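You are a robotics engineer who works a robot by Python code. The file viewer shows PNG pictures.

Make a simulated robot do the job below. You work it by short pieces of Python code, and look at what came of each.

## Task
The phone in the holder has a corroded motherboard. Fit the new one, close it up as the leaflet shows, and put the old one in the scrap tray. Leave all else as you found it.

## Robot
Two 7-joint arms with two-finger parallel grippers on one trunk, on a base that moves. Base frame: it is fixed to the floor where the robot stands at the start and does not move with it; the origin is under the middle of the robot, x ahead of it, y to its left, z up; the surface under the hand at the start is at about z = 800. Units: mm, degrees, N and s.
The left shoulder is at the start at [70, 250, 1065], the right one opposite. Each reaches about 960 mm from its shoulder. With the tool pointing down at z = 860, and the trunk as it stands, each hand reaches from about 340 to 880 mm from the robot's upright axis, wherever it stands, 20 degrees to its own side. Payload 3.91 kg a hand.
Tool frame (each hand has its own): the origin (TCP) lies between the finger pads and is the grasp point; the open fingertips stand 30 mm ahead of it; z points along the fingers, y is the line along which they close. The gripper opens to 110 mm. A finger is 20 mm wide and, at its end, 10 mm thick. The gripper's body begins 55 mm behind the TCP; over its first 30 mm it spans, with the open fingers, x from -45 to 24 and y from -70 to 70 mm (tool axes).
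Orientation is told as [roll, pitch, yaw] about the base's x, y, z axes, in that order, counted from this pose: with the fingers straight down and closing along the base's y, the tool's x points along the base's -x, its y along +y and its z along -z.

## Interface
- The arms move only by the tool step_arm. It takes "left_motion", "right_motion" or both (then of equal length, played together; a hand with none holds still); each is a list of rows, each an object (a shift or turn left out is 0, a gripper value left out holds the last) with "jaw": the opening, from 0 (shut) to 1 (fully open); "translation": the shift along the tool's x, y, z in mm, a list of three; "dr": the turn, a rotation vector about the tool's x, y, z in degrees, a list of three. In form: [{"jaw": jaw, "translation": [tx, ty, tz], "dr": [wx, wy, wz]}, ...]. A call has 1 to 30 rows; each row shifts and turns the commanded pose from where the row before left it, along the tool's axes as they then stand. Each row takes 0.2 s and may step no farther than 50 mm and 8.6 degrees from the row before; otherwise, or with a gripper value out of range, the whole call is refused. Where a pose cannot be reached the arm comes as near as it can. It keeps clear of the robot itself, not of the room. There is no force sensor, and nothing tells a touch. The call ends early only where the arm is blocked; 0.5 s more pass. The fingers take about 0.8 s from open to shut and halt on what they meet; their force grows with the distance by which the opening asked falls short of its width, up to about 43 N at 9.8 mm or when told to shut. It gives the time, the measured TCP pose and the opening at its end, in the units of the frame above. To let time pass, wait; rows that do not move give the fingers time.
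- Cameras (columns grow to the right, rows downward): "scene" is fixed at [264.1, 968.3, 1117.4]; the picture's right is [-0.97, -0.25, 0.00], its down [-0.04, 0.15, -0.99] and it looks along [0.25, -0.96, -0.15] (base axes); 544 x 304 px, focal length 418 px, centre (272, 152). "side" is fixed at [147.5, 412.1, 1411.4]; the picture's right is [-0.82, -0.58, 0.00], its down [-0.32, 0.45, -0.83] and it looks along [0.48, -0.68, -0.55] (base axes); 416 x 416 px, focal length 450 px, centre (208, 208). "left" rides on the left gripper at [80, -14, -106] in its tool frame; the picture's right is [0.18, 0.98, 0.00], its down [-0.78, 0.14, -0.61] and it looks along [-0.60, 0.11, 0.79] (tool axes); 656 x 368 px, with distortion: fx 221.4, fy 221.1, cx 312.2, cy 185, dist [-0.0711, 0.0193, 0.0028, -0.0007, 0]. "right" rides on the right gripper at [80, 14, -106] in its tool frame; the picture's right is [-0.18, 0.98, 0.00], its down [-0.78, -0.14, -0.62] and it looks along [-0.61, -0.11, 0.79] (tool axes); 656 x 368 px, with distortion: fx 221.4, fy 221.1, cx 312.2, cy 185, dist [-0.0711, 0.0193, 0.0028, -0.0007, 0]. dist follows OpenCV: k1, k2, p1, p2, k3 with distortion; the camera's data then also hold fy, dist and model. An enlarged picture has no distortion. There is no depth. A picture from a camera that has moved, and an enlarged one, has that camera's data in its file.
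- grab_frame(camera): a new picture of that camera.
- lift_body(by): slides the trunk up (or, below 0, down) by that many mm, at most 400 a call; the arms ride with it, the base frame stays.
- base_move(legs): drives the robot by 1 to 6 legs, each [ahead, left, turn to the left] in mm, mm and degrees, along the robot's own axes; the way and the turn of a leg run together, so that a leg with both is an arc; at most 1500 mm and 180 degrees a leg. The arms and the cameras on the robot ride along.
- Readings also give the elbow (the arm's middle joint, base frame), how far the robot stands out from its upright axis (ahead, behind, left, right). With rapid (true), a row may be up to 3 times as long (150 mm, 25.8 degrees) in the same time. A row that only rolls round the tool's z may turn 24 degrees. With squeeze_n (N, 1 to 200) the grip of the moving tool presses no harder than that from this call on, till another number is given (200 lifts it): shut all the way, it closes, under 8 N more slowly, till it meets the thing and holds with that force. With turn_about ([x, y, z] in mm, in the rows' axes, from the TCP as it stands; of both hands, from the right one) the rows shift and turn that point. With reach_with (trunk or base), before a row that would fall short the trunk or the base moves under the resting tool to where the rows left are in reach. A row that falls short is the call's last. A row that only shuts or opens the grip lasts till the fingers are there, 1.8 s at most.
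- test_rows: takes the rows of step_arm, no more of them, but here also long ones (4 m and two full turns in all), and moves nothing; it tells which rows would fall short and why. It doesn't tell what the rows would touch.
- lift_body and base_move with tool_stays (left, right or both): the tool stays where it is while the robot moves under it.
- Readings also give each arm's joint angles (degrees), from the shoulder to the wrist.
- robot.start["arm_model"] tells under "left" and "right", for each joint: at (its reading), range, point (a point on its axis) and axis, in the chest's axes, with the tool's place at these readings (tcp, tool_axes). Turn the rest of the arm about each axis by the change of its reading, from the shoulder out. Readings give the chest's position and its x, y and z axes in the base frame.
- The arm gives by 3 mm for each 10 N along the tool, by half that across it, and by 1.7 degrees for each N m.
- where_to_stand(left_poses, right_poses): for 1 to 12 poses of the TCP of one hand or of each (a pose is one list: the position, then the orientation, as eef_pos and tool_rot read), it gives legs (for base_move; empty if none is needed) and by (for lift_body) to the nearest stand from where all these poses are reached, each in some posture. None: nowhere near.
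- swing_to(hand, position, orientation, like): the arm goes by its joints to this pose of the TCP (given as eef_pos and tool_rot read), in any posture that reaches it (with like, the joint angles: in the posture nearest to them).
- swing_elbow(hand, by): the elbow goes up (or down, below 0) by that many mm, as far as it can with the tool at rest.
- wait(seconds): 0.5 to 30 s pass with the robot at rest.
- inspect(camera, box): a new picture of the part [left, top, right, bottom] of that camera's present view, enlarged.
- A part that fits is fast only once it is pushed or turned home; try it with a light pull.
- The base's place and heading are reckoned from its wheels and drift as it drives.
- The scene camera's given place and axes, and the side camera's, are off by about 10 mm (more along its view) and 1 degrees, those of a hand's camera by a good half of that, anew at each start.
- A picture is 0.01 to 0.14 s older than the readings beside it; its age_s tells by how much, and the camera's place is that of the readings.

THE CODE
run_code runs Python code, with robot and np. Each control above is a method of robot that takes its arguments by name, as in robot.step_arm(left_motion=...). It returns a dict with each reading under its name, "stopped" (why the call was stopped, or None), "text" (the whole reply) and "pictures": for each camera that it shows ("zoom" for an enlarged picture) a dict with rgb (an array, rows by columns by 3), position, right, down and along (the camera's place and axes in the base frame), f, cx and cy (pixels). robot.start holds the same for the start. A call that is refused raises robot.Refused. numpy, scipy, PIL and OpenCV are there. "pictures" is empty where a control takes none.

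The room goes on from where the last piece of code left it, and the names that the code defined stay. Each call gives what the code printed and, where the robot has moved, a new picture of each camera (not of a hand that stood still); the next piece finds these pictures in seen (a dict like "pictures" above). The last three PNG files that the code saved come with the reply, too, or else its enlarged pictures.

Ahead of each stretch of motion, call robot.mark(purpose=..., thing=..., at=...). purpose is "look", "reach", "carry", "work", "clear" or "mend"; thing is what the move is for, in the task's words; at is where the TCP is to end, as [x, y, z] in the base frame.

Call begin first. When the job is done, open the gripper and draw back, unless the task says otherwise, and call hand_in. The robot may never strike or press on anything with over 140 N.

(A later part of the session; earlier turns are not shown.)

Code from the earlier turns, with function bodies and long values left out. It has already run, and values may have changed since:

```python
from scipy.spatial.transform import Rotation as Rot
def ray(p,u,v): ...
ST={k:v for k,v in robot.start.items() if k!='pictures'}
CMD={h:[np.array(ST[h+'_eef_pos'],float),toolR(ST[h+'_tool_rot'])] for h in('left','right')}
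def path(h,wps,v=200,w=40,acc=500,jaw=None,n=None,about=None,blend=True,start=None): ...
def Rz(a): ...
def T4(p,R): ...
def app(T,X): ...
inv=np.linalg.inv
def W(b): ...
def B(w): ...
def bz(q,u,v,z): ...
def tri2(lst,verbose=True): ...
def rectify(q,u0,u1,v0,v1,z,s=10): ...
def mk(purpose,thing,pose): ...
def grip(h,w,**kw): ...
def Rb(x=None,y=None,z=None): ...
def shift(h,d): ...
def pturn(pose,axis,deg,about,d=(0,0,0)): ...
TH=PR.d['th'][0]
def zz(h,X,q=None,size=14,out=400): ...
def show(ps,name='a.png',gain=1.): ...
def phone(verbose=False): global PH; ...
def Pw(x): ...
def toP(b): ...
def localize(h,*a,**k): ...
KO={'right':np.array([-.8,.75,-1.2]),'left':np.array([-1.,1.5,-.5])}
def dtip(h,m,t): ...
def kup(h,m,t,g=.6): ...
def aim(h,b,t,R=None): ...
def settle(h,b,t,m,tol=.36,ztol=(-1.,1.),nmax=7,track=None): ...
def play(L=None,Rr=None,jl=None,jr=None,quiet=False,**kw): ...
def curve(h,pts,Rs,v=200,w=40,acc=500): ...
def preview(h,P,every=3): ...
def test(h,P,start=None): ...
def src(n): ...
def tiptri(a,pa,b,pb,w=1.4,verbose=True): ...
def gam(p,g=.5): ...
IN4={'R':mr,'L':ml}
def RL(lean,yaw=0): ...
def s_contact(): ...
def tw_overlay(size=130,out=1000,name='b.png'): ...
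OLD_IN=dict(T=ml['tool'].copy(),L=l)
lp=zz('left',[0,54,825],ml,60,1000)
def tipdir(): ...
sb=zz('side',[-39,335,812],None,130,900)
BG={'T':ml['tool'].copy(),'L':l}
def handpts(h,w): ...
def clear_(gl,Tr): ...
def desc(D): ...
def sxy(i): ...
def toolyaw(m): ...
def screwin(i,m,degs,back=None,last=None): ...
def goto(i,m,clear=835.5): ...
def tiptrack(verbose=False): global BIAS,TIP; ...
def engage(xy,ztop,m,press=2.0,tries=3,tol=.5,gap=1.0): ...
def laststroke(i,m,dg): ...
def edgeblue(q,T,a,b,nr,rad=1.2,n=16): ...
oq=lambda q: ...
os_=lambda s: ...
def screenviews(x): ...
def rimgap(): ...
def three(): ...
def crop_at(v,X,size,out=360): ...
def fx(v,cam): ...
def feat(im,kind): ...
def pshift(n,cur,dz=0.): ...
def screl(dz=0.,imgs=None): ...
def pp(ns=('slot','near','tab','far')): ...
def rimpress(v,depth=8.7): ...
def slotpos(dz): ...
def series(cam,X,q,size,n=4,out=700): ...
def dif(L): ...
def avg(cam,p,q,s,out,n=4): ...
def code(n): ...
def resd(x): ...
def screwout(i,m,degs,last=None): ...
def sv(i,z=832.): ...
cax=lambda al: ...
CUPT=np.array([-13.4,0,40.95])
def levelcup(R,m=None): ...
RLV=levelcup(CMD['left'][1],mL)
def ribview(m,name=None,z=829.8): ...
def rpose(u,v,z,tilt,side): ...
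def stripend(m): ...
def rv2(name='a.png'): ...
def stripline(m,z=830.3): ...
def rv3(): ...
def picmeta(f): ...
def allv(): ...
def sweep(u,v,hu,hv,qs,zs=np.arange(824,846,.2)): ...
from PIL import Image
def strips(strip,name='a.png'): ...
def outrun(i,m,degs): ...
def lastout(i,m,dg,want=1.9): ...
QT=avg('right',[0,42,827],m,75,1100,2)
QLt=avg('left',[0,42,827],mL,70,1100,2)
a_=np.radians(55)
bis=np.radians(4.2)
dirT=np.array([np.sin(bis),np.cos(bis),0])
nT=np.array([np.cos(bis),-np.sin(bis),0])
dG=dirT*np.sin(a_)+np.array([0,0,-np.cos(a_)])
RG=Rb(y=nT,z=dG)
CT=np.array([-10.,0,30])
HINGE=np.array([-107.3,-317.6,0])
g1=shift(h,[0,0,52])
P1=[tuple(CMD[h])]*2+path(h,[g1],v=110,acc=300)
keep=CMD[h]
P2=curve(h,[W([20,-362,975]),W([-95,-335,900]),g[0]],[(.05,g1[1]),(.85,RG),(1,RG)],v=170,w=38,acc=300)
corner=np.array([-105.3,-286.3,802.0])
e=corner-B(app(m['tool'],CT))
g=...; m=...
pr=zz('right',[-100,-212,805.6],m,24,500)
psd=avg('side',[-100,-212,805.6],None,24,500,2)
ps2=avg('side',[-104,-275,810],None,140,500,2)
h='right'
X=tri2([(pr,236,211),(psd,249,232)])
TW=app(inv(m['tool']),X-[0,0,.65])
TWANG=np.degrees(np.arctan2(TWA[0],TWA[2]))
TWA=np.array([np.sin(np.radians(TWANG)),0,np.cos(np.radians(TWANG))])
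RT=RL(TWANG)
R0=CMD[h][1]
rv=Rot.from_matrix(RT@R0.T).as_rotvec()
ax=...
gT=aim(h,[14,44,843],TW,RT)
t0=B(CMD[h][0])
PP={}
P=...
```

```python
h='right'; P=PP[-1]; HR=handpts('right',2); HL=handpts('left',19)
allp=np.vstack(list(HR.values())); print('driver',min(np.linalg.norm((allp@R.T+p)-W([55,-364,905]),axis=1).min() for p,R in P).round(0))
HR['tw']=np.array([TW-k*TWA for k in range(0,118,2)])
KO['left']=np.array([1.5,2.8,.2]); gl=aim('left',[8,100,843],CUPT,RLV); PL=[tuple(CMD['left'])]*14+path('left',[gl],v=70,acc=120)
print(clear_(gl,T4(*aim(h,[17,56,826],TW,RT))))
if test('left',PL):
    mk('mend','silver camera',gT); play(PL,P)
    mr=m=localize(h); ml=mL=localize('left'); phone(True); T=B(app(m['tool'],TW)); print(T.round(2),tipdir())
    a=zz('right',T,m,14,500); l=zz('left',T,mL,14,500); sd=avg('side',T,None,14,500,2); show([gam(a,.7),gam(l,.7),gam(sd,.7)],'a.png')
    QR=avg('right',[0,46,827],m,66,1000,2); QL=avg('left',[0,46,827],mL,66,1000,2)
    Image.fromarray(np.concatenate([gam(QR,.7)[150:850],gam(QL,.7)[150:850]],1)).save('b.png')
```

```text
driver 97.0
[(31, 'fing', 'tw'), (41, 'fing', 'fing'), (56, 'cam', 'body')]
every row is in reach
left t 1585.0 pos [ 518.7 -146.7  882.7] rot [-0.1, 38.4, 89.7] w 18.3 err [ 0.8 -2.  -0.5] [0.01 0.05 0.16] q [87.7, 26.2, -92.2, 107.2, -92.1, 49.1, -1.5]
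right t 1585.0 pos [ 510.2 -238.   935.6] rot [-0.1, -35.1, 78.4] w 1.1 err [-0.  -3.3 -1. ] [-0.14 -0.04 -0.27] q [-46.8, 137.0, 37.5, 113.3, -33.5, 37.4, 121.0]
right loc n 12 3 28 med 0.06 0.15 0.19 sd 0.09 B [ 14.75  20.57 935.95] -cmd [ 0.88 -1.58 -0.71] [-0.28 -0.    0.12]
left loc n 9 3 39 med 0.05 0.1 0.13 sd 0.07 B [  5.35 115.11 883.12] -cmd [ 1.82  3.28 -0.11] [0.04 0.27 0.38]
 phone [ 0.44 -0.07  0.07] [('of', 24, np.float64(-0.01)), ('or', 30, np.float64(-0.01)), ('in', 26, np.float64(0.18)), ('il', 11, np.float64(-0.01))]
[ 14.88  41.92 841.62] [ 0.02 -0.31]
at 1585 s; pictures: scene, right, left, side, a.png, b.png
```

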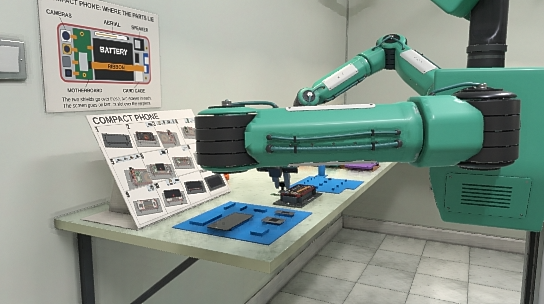

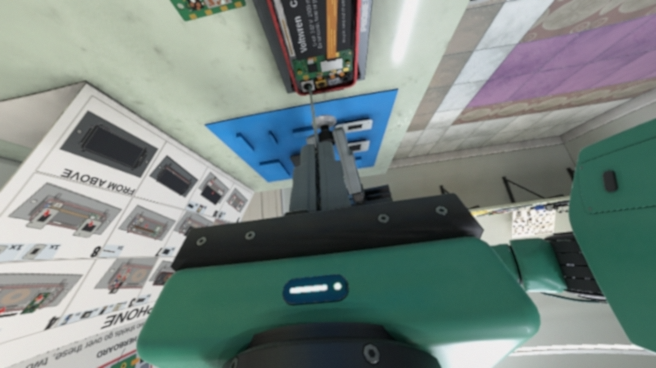

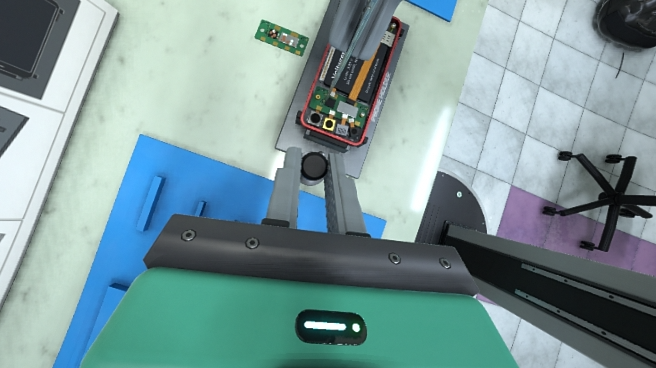

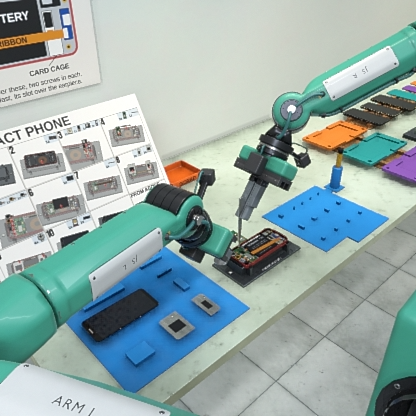

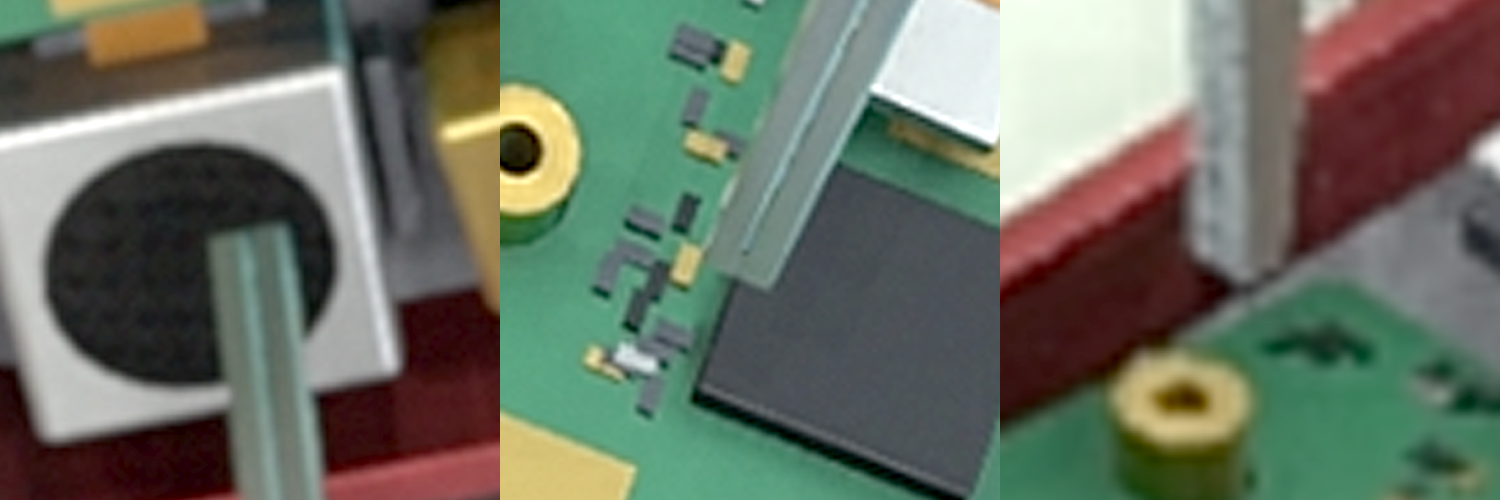

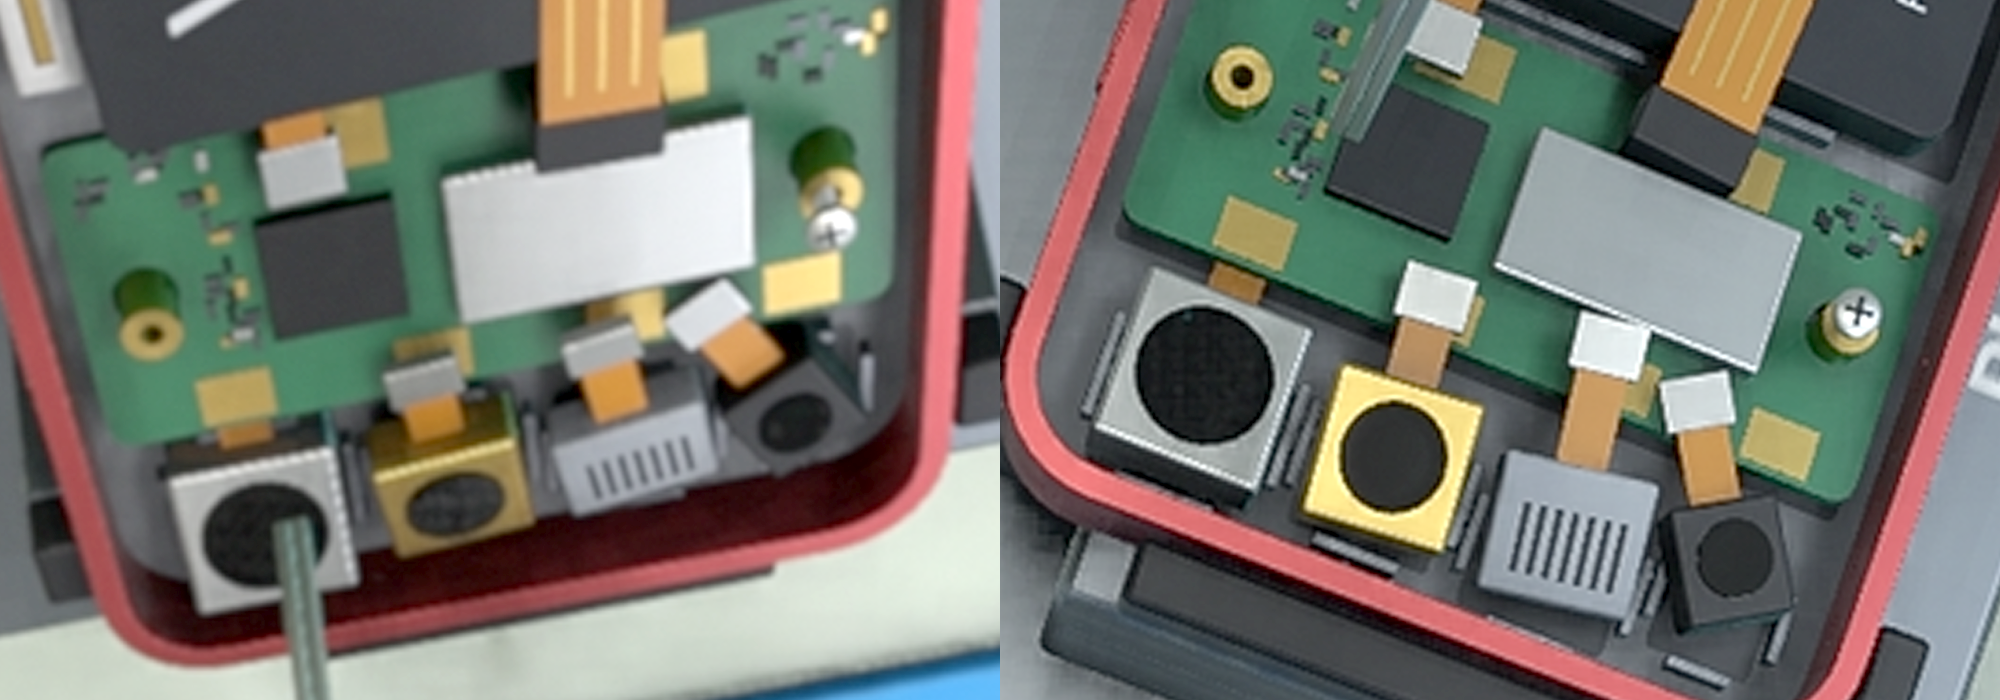

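```python
def tp2(pr_,pl_,qa=None,qb=None,dy=150):
    qa=qa or QR; qb=qb or QL
    lst=[(qa,pr_[0],pr_[1]+dy),(qb,pl_[0]-1000,pl_[1]+dy)]; X=tri2(lst,False); o,d=ray(*lst[0]); return np.r_[toP(B(X)),np.linalg.norm(np.cross(X-o,d))]
for n,pp_ in dict(cam1=[((168,478),(1155,268)),((334,449),(1312,328)),((360,585),(1252,488)),((196,615),(1093,428))],pad1=[((196,380),(1230,197)),((270,368),(1298,222)),((276,413),(1282,270)),((203,425),(1213,243))],
   pad4=[((763,262),(1756,408)),((840,252),(1822,433)),((842,303),(1806,482)),((765,314),(1741,456))],bpad=[((381,98),(1514,47)),((389,160),(1497,104))],rpad=[((703,30),(1784,157)),((708,92),(1766,211))],
   post3=[((152,333),(1242,77))],screw4=[((833,233),(1860,311))],can=[((442,180),(1542,128)),((752,117),(1802,236)),((754,266),(1760,370)),((462,323),(1494,268))],
   cam2=[((381,469),(1342,365)),((516,442),(1484,403)),((536,528),(1443,552)),((401,557),(1300,514))],ear=[((556,443),(1507,452)),((702,405),(1660,486)),((718,476),(1630,622)),((573,517),(1478,586))],
   cam3=[((722,411),(1671,512)),((824,362),(1779,493)),((874,424),(1792,607)),((770,476),(1684,628))]).items():
    print(n,[tp2(*p).round(2).tolist() for p in pp_])
t1=tiptri(a,(251,227),l,(240,280),w=1.3); print(app(inv(m['tool']),W(t1)).round(2),TW.round(2))
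for p in [(221,449),(273,441)]: print([toP(bz(QR,p[0],p[1]+150,z)).round(2).tolist() for z in (825.5,826.2)])
for p in [(1215,263),(1267,283)]: print([toP(bz(QL,p[0]-1000,p[1]+150,z)).round(2).tolist() for z in (825.5,826.2)])
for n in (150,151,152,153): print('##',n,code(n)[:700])
```

```text
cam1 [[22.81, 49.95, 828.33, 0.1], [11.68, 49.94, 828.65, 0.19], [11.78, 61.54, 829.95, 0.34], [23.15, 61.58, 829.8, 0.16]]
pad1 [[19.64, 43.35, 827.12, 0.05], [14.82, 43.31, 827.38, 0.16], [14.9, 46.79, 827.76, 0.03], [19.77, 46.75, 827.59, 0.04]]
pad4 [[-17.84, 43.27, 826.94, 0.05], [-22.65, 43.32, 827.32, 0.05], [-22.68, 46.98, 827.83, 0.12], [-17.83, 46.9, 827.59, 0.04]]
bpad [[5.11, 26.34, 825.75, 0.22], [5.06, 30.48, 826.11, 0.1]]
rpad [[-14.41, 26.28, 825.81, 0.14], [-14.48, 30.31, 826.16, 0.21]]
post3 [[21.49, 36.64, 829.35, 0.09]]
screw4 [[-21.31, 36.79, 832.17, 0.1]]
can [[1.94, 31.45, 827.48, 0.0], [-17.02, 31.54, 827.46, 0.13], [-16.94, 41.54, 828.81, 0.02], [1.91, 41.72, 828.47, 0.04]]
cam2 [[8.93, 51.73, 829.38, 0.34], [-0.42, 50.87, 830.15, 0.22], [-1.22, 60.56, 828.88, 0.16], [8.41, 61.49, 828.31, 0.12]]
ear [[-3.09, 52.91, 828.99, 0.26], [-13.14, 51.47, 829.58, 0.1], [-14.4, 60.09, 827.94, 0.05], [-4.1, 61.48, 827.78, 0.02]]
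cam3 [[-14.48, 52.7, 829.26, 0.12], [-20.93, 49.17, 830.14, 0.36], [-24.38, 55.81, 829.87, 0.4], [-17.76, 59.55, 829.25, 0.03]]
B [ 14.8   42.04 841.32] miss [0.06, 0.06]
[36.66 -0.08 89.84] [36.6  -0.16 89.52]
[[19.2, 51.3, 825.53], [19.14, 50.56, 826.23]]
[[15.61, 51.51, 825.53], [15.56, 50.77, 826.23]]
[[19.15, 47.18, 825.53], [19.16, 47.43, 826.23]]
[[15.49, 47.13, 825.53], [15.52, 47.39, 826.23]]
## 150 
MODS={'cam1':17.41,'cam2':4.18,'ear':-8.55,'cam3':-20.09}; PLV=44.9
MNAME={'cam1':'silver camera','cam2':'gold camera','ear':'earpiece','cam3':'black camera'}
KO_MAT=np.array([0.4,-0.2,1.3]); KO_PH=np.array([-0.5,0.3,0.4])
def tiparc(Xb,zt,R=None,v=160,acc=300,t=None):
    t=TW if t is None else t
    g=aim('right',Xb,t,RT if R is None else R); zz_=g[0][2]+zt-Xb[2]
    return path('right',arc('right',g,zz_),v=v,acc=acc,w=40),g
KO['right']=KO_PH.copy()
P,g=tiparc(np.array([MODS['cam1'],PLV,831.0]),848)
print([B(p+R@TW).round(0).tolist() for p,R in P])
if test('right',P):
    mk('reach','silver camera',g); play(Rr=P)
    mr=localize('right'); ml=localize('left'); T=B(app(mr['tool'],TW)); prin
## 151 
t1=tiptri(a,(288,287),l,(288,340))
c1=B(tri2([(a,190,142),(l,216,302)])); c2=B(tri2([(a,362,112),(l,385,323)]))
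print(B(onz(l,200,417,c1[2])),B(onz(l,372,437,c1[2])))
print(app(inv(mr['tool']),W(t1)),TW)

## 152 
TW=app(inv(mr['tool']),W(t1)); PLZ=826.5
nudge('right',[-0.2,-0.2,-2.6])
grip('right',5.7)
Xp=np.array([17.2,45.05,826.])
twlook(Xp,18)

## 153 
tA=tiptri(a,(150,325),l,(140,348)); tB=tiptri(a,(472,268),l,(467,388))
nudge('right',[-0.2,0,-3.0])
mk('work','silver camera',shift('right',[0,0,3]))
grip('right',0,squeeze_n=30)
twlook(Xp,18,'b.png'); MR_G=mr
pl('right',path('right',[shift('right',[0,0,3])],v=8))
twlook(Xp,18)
at 1585 s; pictures: none, as the robot has not moved
```

```python
h='right'; TW=np.array([36.66,-.1,89.8]); kup(h,m,TW,.9)
FX=Pw([17.35,48.6,826]); print(FX)
g=aim(h,[FX[0],FX[1],830.6],TW,RL(TWANG+4.5)); mk('mend','silver camera',g); play(Rr=path(h,[g],v=25,w=12,acc=100,about=TW),quiet=True)
m=localize(h,verbose=False); m,e,n=settle(h,[FX[0],FX[1],830.6],TW,m,.45,(-.9,.9),nmax=2); print(e.round(2),n)
grip(h,3.6,quiet=True)
def tl(X,size=18,name='a.png',side=False,g_=.7):
    global m,mr,a,l,T,sd
    mr=m=localize('right',verbose=False); T=B(app(m['tool'],TW)); print('T',T.round(2),'w',ST['right_width'],'d',dtip('right',m,TW).round(2),'t',ST['time_s'])
    a=zz('right',X,m,size,600); l=zz('left',X,mL,size,600); ims=[gam(a,g_),gam(l,g_)]
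    if side: sd=avg('side',X,None,size,600,2); ims.append(gam(sd,g_))
    show(ims,name)
tl([FX[0],FX[1],828],18,side=True)
```

```text
[ 17.73484207  48.5523104  826.        ]
right loc n 11 3 27 med 0.08 0.08 0.21 sd 0.09 B [ 16.55  19.57 923.19] -cmd [-0.32 -1.52 -0.55] [-0.33 -0.08  0.22]
right loc n 11 3 28 med 0.08 0.07 0.22 sd 0.09 B [ 17.52  19.86 923.29] -cmd [-0.05 -1.45 -0.5 ] [-0.33 -0.07  0.24]
[ 0.12 -0.03 -0.05] 1
right loc n 11 3 24 med 0.08 0.08 0.21 sd 0.09 B [ 18.15  19.89 923.26] -cmd [ 0.58 -1.42 -0.53] [-0.21  0.24  0.27]
T [ 17.72  48.81 830.68] w 4.6 d [ 0.05 -1.76 -0.63] t 1587.9
at 1588 s; pictures: scene, right, side, a.png
```

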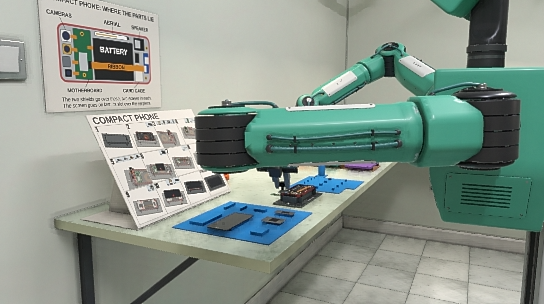

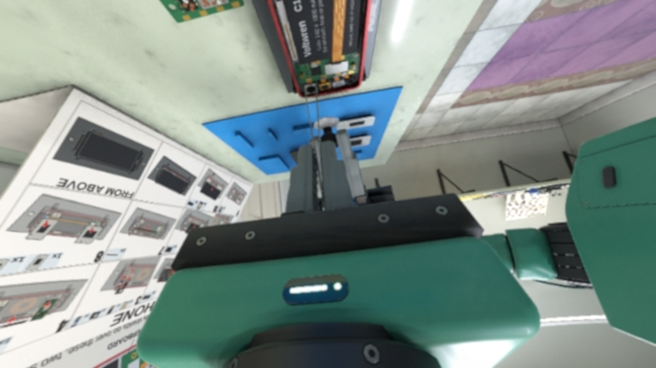

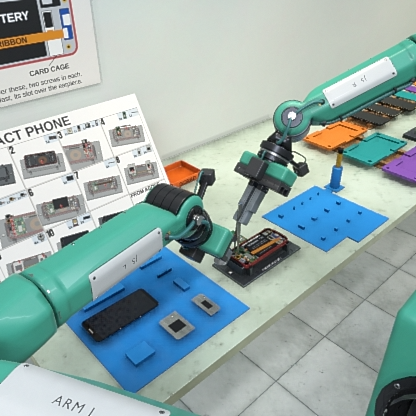

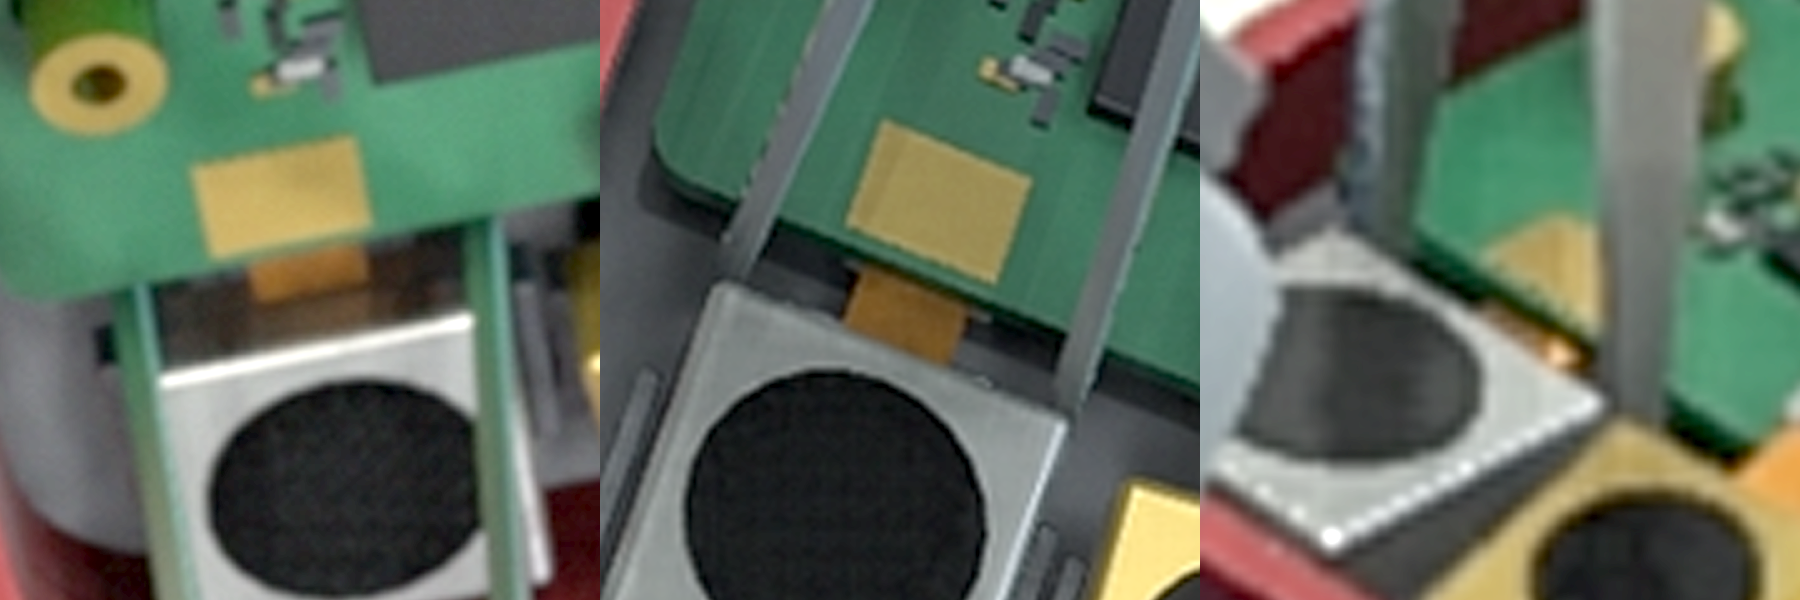

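```python
h='right'; mk('mend','silver camera',CMD[h])
grip(h,0,squeeze_n=5,quiet=True); print(ST['right_width']); grip(h,0,squeeze_n=200,quiet=True)
tl([FX[0],FX[1],827],18,side=True)
sd2=tw_overlay(140,900)
```

```text
1.8
T [ 17.47  48.89 830.55] w 1.7 d [-0.2  -1.68 -0.76] t 1588.5
at 1589 s; pictures: scene, right, side, a.png, b.png
```

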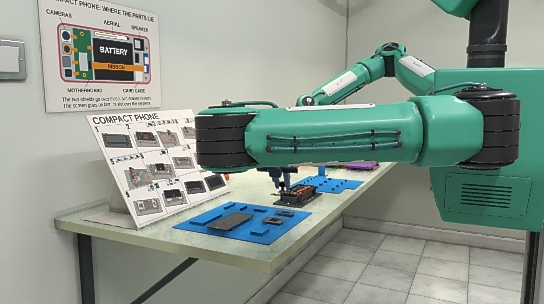

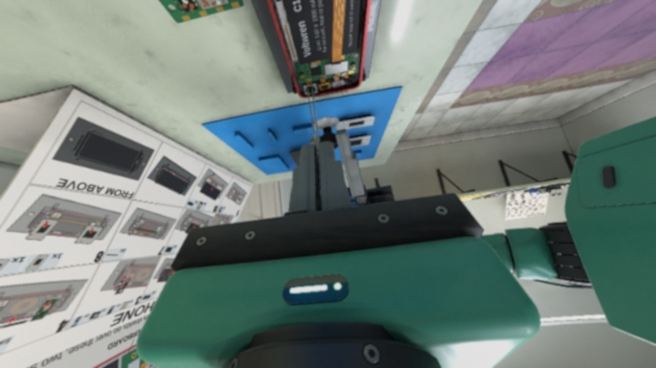

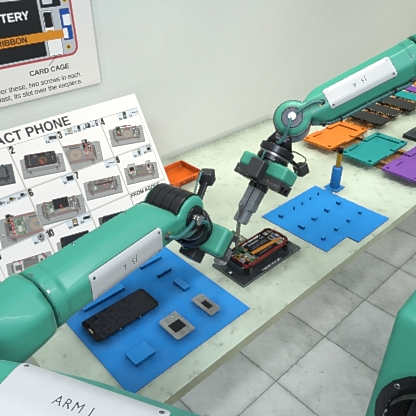

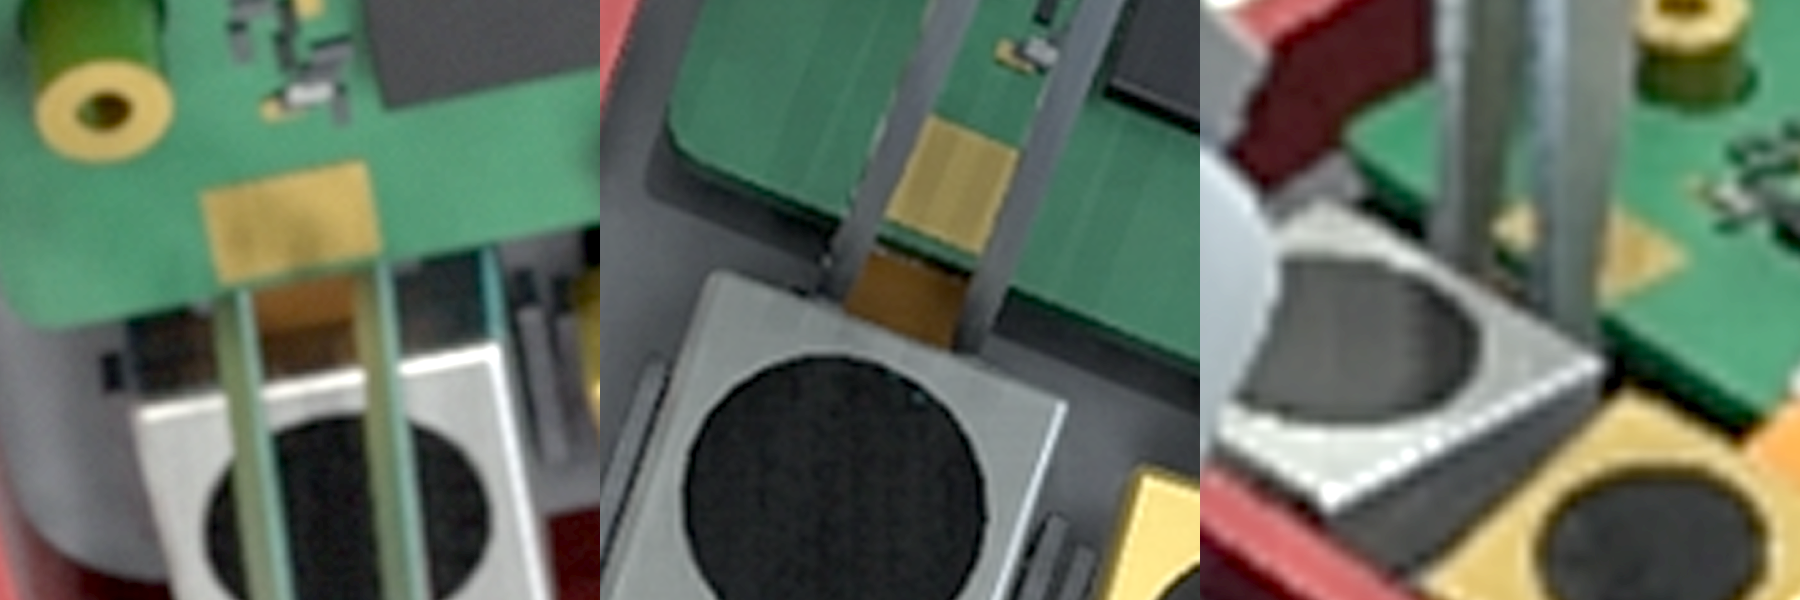

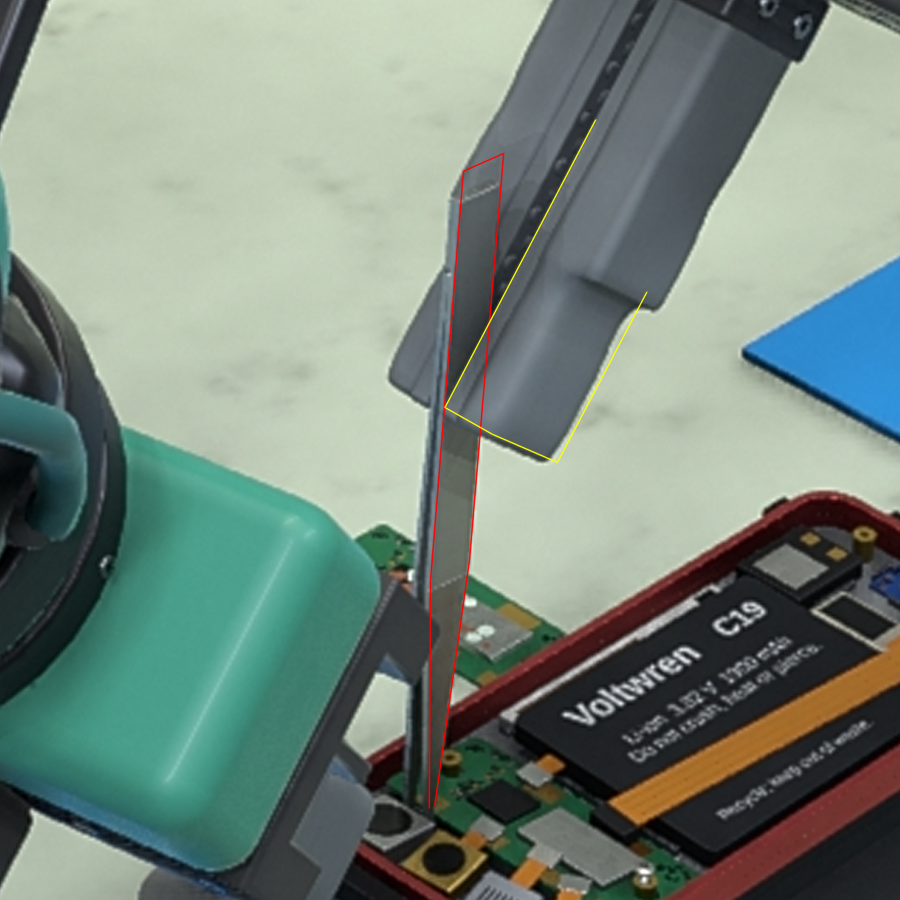

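```python
h='right'; TW=app(inv(m['tool']),W([17.5,48.7,824.3])); TW[1]=-.1; print(TW.round(2),s_contact())
G=app(inv(m['tool']),W([17.5,48.6,826.0])); kup(h,m,G,1.)
g=pturn(tuple(CMD[h]),[1,0,0],17,G,[0,.2,1.2]); mk('mend','silver camera',g)
P=path(h,[g],w=12,about=G)
if test(h,P):
    play(Rr=P,quiet=True); tl([17.5,52,828],26,side=True); print(B(app(m['tool'],G)).round(2)); pp(('near','tab'))
```

```text
[40.79 -0.1  94.49] (np.float64(29.658055165373426), np.float64(-4.815389116258444))
every row is in reach
T [ 18.32  48.67 825.75] w 1.7 d [ 0.64 -2.42 -0.63] t 1590.8
[ 18.36  48.08 827.35]
{'near': ([0.98, -1.25], 0.997), 'tab': ([0.16, -0.71], 0.994)}
at 1591 s; pictures: scene, right, side, a.png
```

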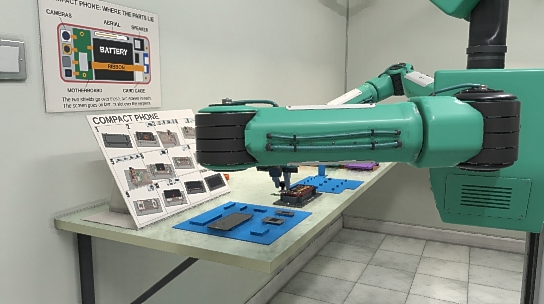

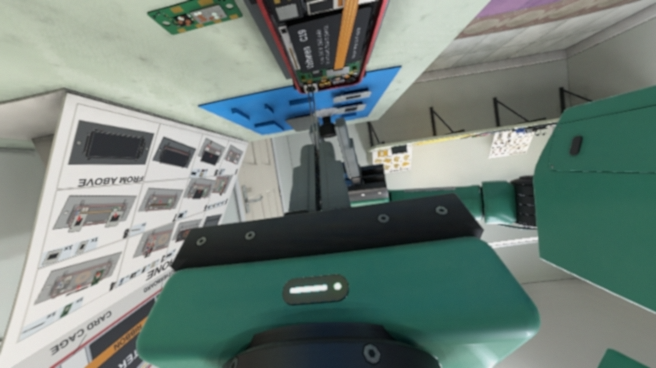

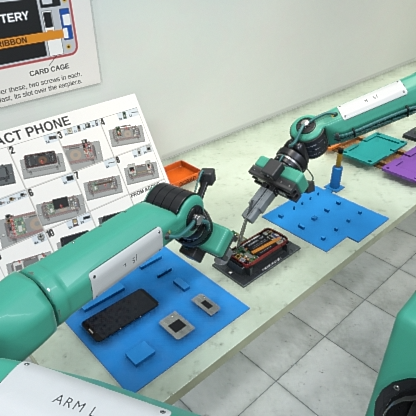

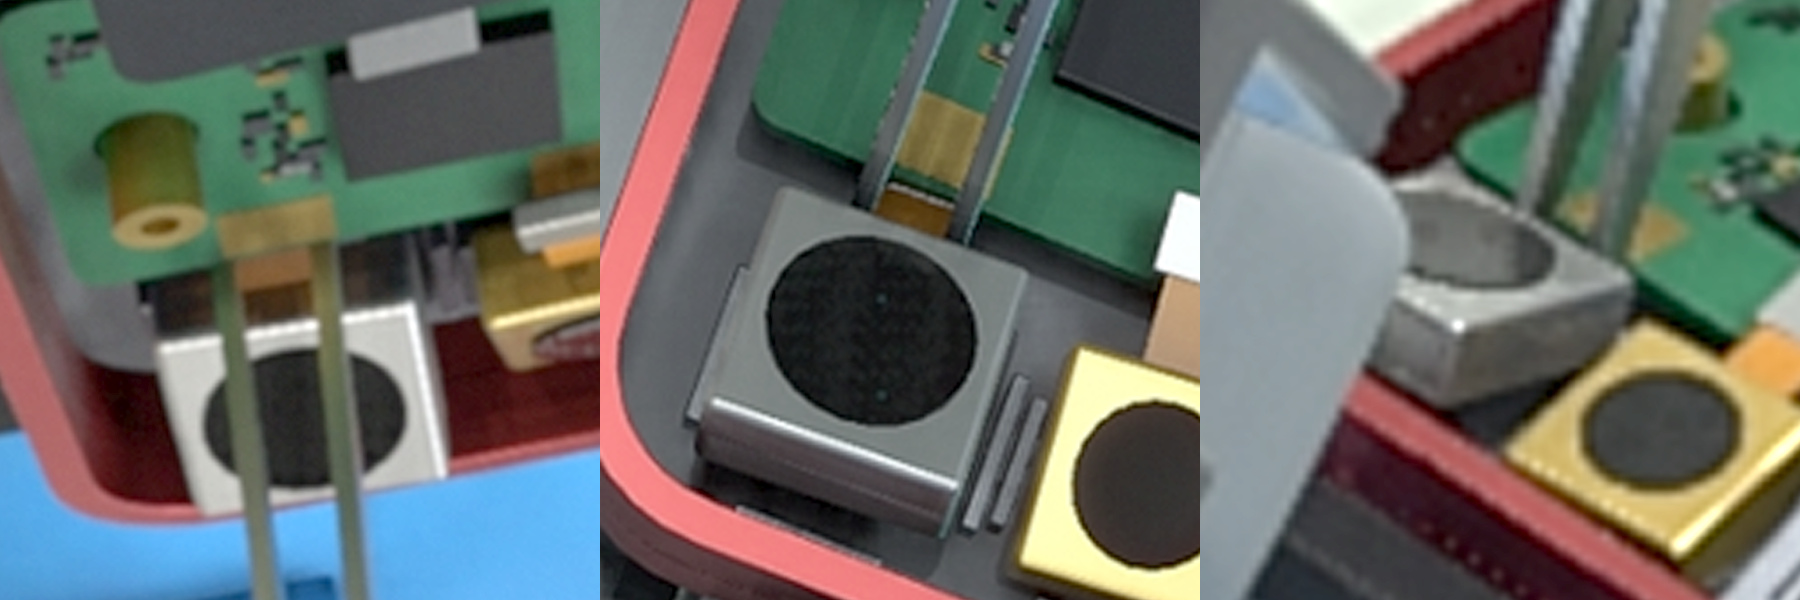

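```python
h='right'; phone(True); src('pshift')
g=shift(h,[-.7,5.6,2.3]); mk('mend','silver camera',g); play(Rr=path(h,[g],v=6,acc=30),quiet=True)
tl([17.5,53,829],28,side=True); print(B(app(m['tool'],G)).round(2)); pp(('near','tab')); phone(True)
```

```text
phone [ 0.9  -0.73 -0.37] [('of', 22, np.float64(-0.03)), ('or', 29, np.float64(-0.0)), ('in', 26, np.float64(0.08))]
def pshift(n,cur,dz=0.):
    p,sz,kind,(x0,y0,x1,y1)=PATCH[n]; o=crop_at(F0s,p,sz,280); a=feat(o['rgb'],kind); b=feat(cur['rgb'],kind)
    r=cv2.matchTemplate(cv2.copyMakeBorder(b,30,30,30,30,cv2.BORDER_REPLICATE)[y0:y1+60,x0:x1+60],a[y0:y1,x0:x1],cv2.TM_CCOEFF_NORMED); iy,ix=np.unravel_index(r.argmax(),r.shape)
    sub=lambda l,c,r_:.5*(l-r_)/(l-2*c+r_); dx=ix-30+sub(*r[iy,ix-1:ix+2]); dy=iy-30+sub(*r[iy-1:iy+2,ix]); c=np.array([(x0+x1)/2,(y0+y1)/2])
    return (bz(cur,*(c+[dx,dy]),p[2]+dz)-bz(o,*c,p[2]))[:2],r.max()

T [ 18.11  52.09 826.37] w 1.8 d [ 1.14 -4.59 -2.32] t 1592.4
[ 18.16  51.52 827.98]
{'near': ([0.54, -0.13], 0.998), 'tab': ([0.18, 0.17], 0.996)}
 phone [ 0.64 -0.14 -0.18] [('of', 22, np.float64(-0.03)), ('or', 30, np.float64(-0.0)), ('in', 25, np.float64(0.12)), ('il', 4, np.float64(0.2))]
at 1592 s; pictures: scene, right, side, a.png
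```

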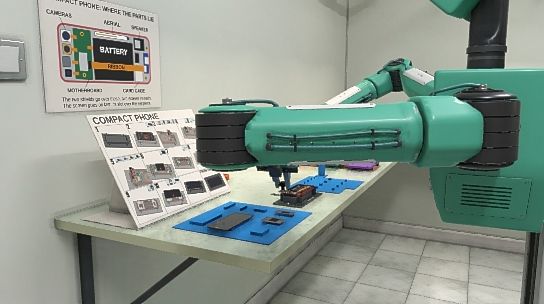

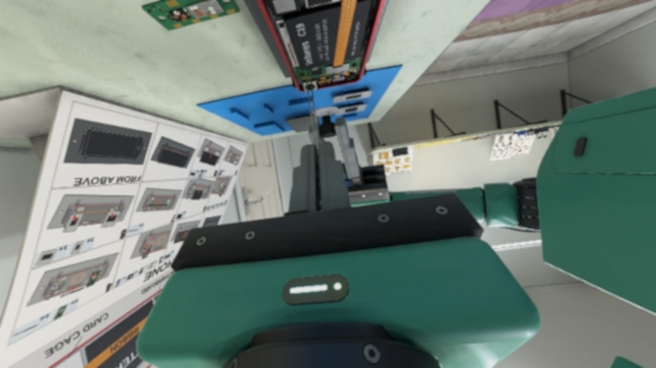

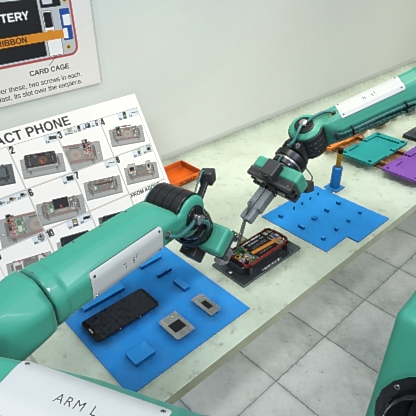

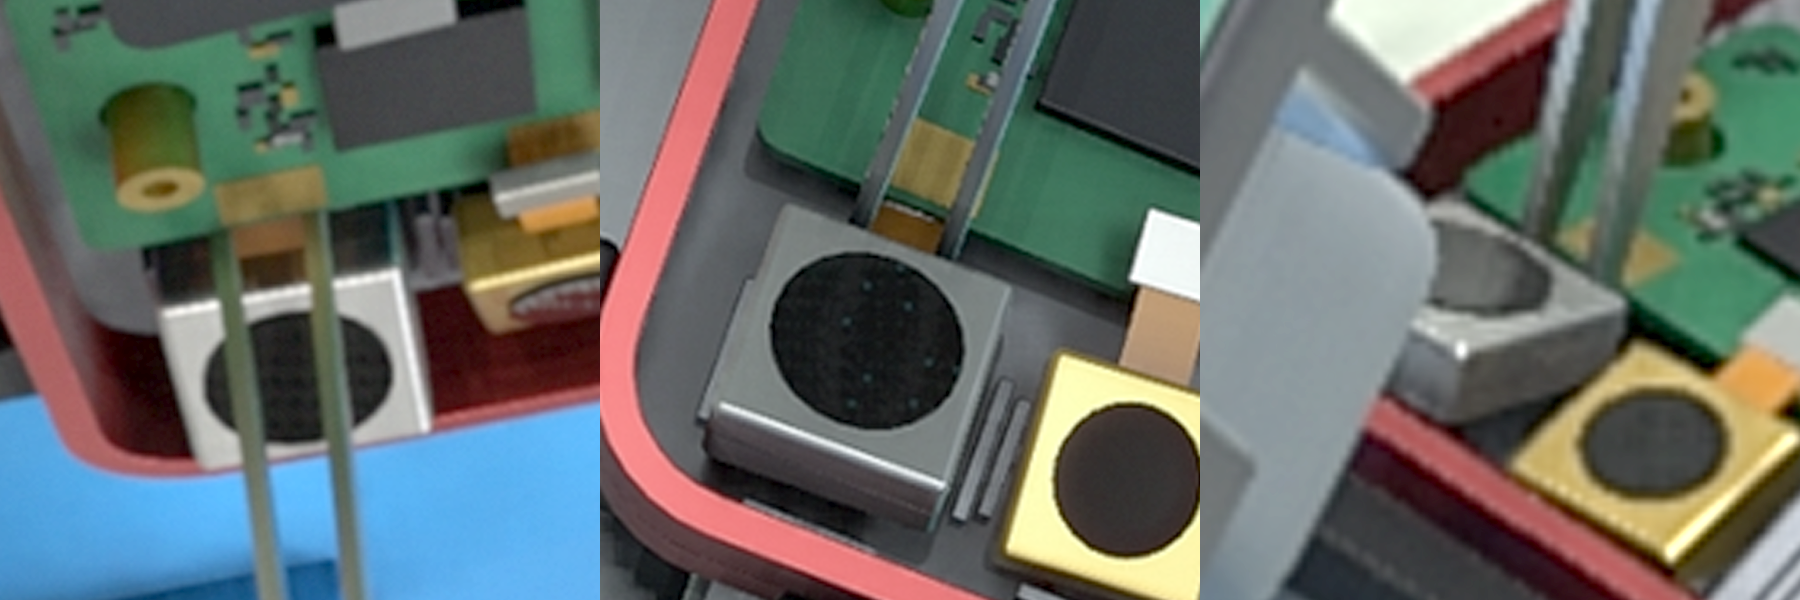

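```python
h='right'
l1=avg('left',[17.6,48.5,826.5],mL,10,600,3); a1=avg('right',[17.6,48.5,826.5],m,10,600,3)
g=shift(h,[.3,-3.2,-1.5]); mk('mend','silver camera',g); play(Rr=path(h,[g],v=8,acc=40),quiet=True)
m=localize(h,verbose=False); print(B(app(m['tool'],G)).round(2),dtip(h,m,G).round(2)); pp(('near','tab'))
l2=avg('left',[17.6,48.5,826.5],mL,10,600,3); show([gam(a1,.6),gam(l1,.55),gam(l2,.55)],'a.png')
# the empty frame and the loose parts, as pictured earlier
names=[k for k,v in globals().items() if isinstance(v,dict) and any(isinstance(x,dict) and 'rgb' in x for x in v.values())]; print(names)
print([tp2(*p).round(2).tolist() for p in [((866,342),(1779,625)),((869,407),(1768,662))]])
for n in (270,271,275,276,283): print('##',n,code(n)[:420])
```

```text
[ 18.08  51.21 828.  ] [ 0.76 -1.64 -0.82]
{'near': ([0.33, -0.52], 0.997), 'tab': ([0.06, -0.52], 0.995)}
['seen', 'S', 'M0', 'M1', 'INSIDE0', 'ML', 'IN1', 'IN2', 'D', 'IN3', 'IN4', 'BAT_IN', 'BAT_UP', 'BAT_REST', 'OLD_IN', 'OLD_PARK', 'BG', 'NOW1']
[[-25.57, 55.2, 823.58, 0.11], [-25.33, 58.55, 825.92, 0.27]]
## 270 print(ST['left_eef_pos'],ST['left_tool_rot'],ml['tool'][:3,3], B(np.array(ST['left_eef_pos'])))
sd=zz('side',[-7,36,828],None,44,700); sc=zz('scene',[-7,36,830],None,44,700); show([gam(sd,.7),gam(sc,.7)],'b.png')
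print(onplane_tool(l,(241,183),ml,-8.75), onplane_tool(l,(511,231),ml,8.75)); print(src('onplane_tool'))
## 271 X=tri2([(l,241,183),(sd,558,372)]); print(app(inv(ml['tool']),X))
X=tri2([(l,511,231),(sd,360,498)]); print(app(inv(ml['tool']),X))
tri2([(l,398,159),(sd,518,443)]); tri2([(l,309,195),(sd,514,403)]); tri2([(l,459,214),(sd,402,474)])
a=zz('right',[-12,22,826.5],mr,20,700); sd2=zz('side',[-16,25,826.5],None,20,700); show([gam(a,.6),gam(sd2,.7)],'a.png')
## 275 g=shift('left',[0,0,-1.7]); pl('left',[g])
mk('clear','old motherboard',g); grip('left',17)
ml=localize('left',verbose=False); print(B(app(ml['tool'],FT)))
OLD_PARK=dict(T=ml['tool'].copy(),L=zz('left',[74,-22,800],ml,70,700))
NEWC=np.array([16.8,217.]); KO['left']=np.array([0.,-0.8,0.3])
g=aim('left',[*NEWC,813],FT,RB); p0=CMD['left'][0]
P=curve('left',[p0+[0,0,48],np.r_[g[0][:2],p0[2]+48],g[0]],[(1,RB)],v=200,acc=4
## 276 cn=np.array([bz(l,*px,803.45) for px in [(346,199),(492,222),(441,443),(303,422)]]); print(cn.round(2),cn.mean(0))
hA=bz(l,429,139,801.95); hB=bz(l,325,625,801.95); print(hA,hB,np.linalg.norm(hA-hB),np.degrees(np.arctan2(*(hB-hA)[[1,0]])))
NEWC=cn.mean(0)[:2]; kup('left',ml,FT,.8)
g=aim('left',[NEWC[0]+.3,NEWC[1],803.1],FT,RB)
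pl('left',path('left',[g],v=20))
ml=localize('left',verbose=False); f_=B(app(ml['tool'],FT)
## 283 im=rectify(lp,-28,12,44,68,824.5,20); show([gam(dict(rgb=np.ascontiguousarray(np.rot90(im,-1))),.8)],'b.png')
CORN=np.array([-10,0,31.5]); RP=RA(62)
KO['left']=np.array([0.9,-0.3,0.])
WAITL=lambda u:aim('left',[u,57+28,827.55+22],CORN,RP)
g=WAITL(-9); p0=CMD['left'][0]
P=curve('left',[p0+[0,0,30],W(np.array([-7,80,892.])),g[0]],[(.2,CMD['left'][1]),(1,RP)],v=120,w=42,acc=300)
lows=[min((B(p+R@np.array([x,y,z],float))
at 1594 s; pictures: scene, side, a.png
```

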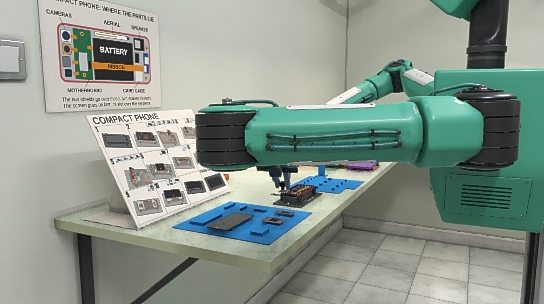

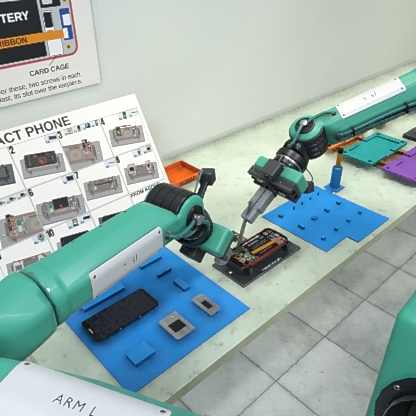

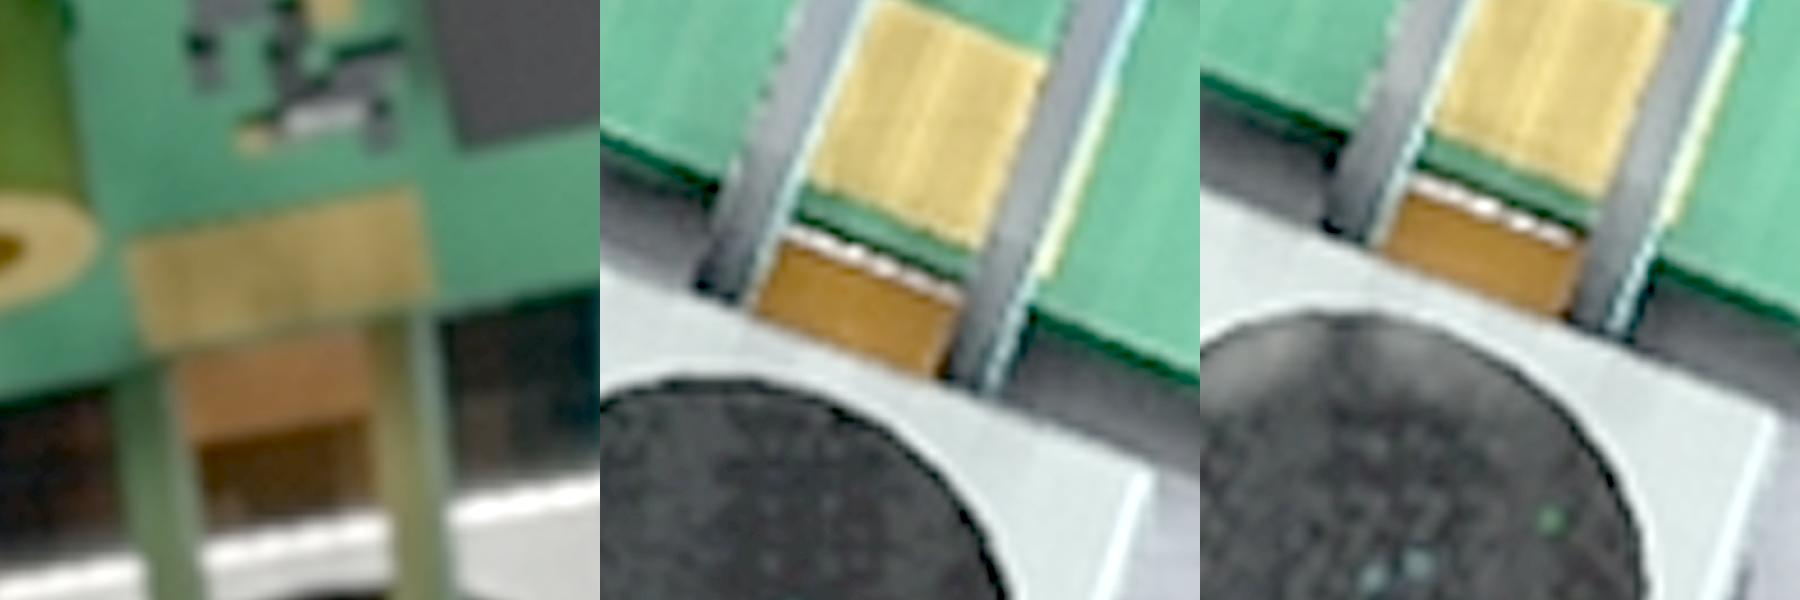

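```python
print(desc(IN4),desc(OLD_IN),desc(BG))
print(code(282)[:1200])
ims=[]
for k,q in list(OLD_IN.items())+[('lp',lp),('sb',sb)]:
    if isinstance(q,dict) and 'rgb' in q:
        print(k,B(q['position']).round(0)); ims.append(gam(dict(rgb=rectify(q,4,30,40,66,825,22)),.55))
Image.fromarray(np.concatenate(ims,1)).save('a.png')
Image.fromarray(np.concatenate([gam(dict(rgb=rectify(q,-28,2,42,66,825,22)),.5) for q in (QR,QL,QT,QLt)],1)).save('b.png')
```

```text
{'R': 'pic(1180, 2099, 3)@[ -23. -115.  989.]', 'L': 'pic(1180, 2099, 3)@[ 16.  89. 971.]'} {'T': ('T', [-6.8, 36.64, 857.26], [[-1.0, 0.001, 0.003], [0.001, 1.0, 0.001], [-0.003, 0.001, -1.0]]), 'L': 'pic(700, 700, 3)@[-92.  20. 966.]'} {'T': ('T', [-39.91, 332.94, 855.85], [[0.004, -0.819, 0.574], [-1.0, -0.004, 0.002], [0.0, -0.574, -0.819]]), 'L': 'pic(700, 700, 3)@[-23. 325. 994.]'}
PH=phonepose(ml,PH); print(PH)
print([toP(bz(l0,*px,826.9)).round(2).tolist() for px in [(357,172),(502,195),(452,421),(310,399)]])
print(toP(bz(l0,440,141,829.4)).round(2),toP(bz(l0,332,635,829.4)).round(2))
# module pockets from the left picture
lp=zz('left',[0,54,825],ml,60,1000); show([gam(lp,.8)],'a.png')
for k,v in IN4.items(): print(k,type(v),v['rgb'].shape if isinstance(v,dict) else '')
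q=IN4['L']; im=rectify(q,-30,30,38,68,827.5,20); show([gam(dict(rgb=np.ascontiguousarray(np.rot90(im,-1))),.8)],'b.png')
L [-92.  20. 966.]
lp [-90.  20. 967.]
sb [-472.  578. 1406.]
at 1594 s; pictures: a.png
```

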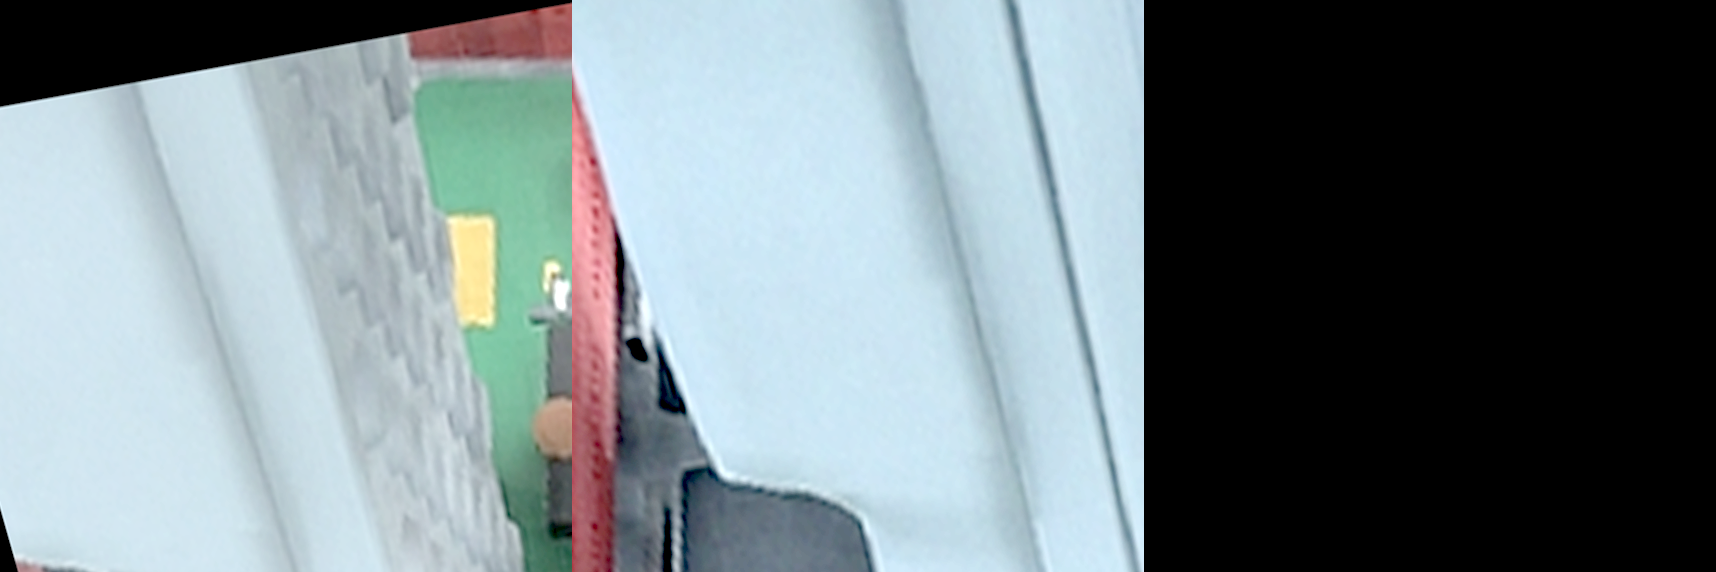

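```python
ims=[gam(dict(rgb=rectify(q,-28,-8,44,66,825,24)),.45) for q in (QR,QL,QT,QLt)]
ims2=[gam(dict(rgb=rectify(q,6,26,44,66,825,24)),.45) for q in (QR,QL,QT,QLt)]
Image.fromarray(np.concatenate([np.concatenate(ims,1),np.concatenate(ims2,1)])).save('b.png')
print([B(q['position']).round(0).tolist() for q in (QR,QL,QT,QLt)])
```

```text
[[5.0, -117.0, 984.0], [22.0, 119.0, 1022.0], [-65.0, 18.0, 1046.0], [3.0, 217.0, 1046.0]]
at 1594 s; pictures: none, as the robot has not moved
```

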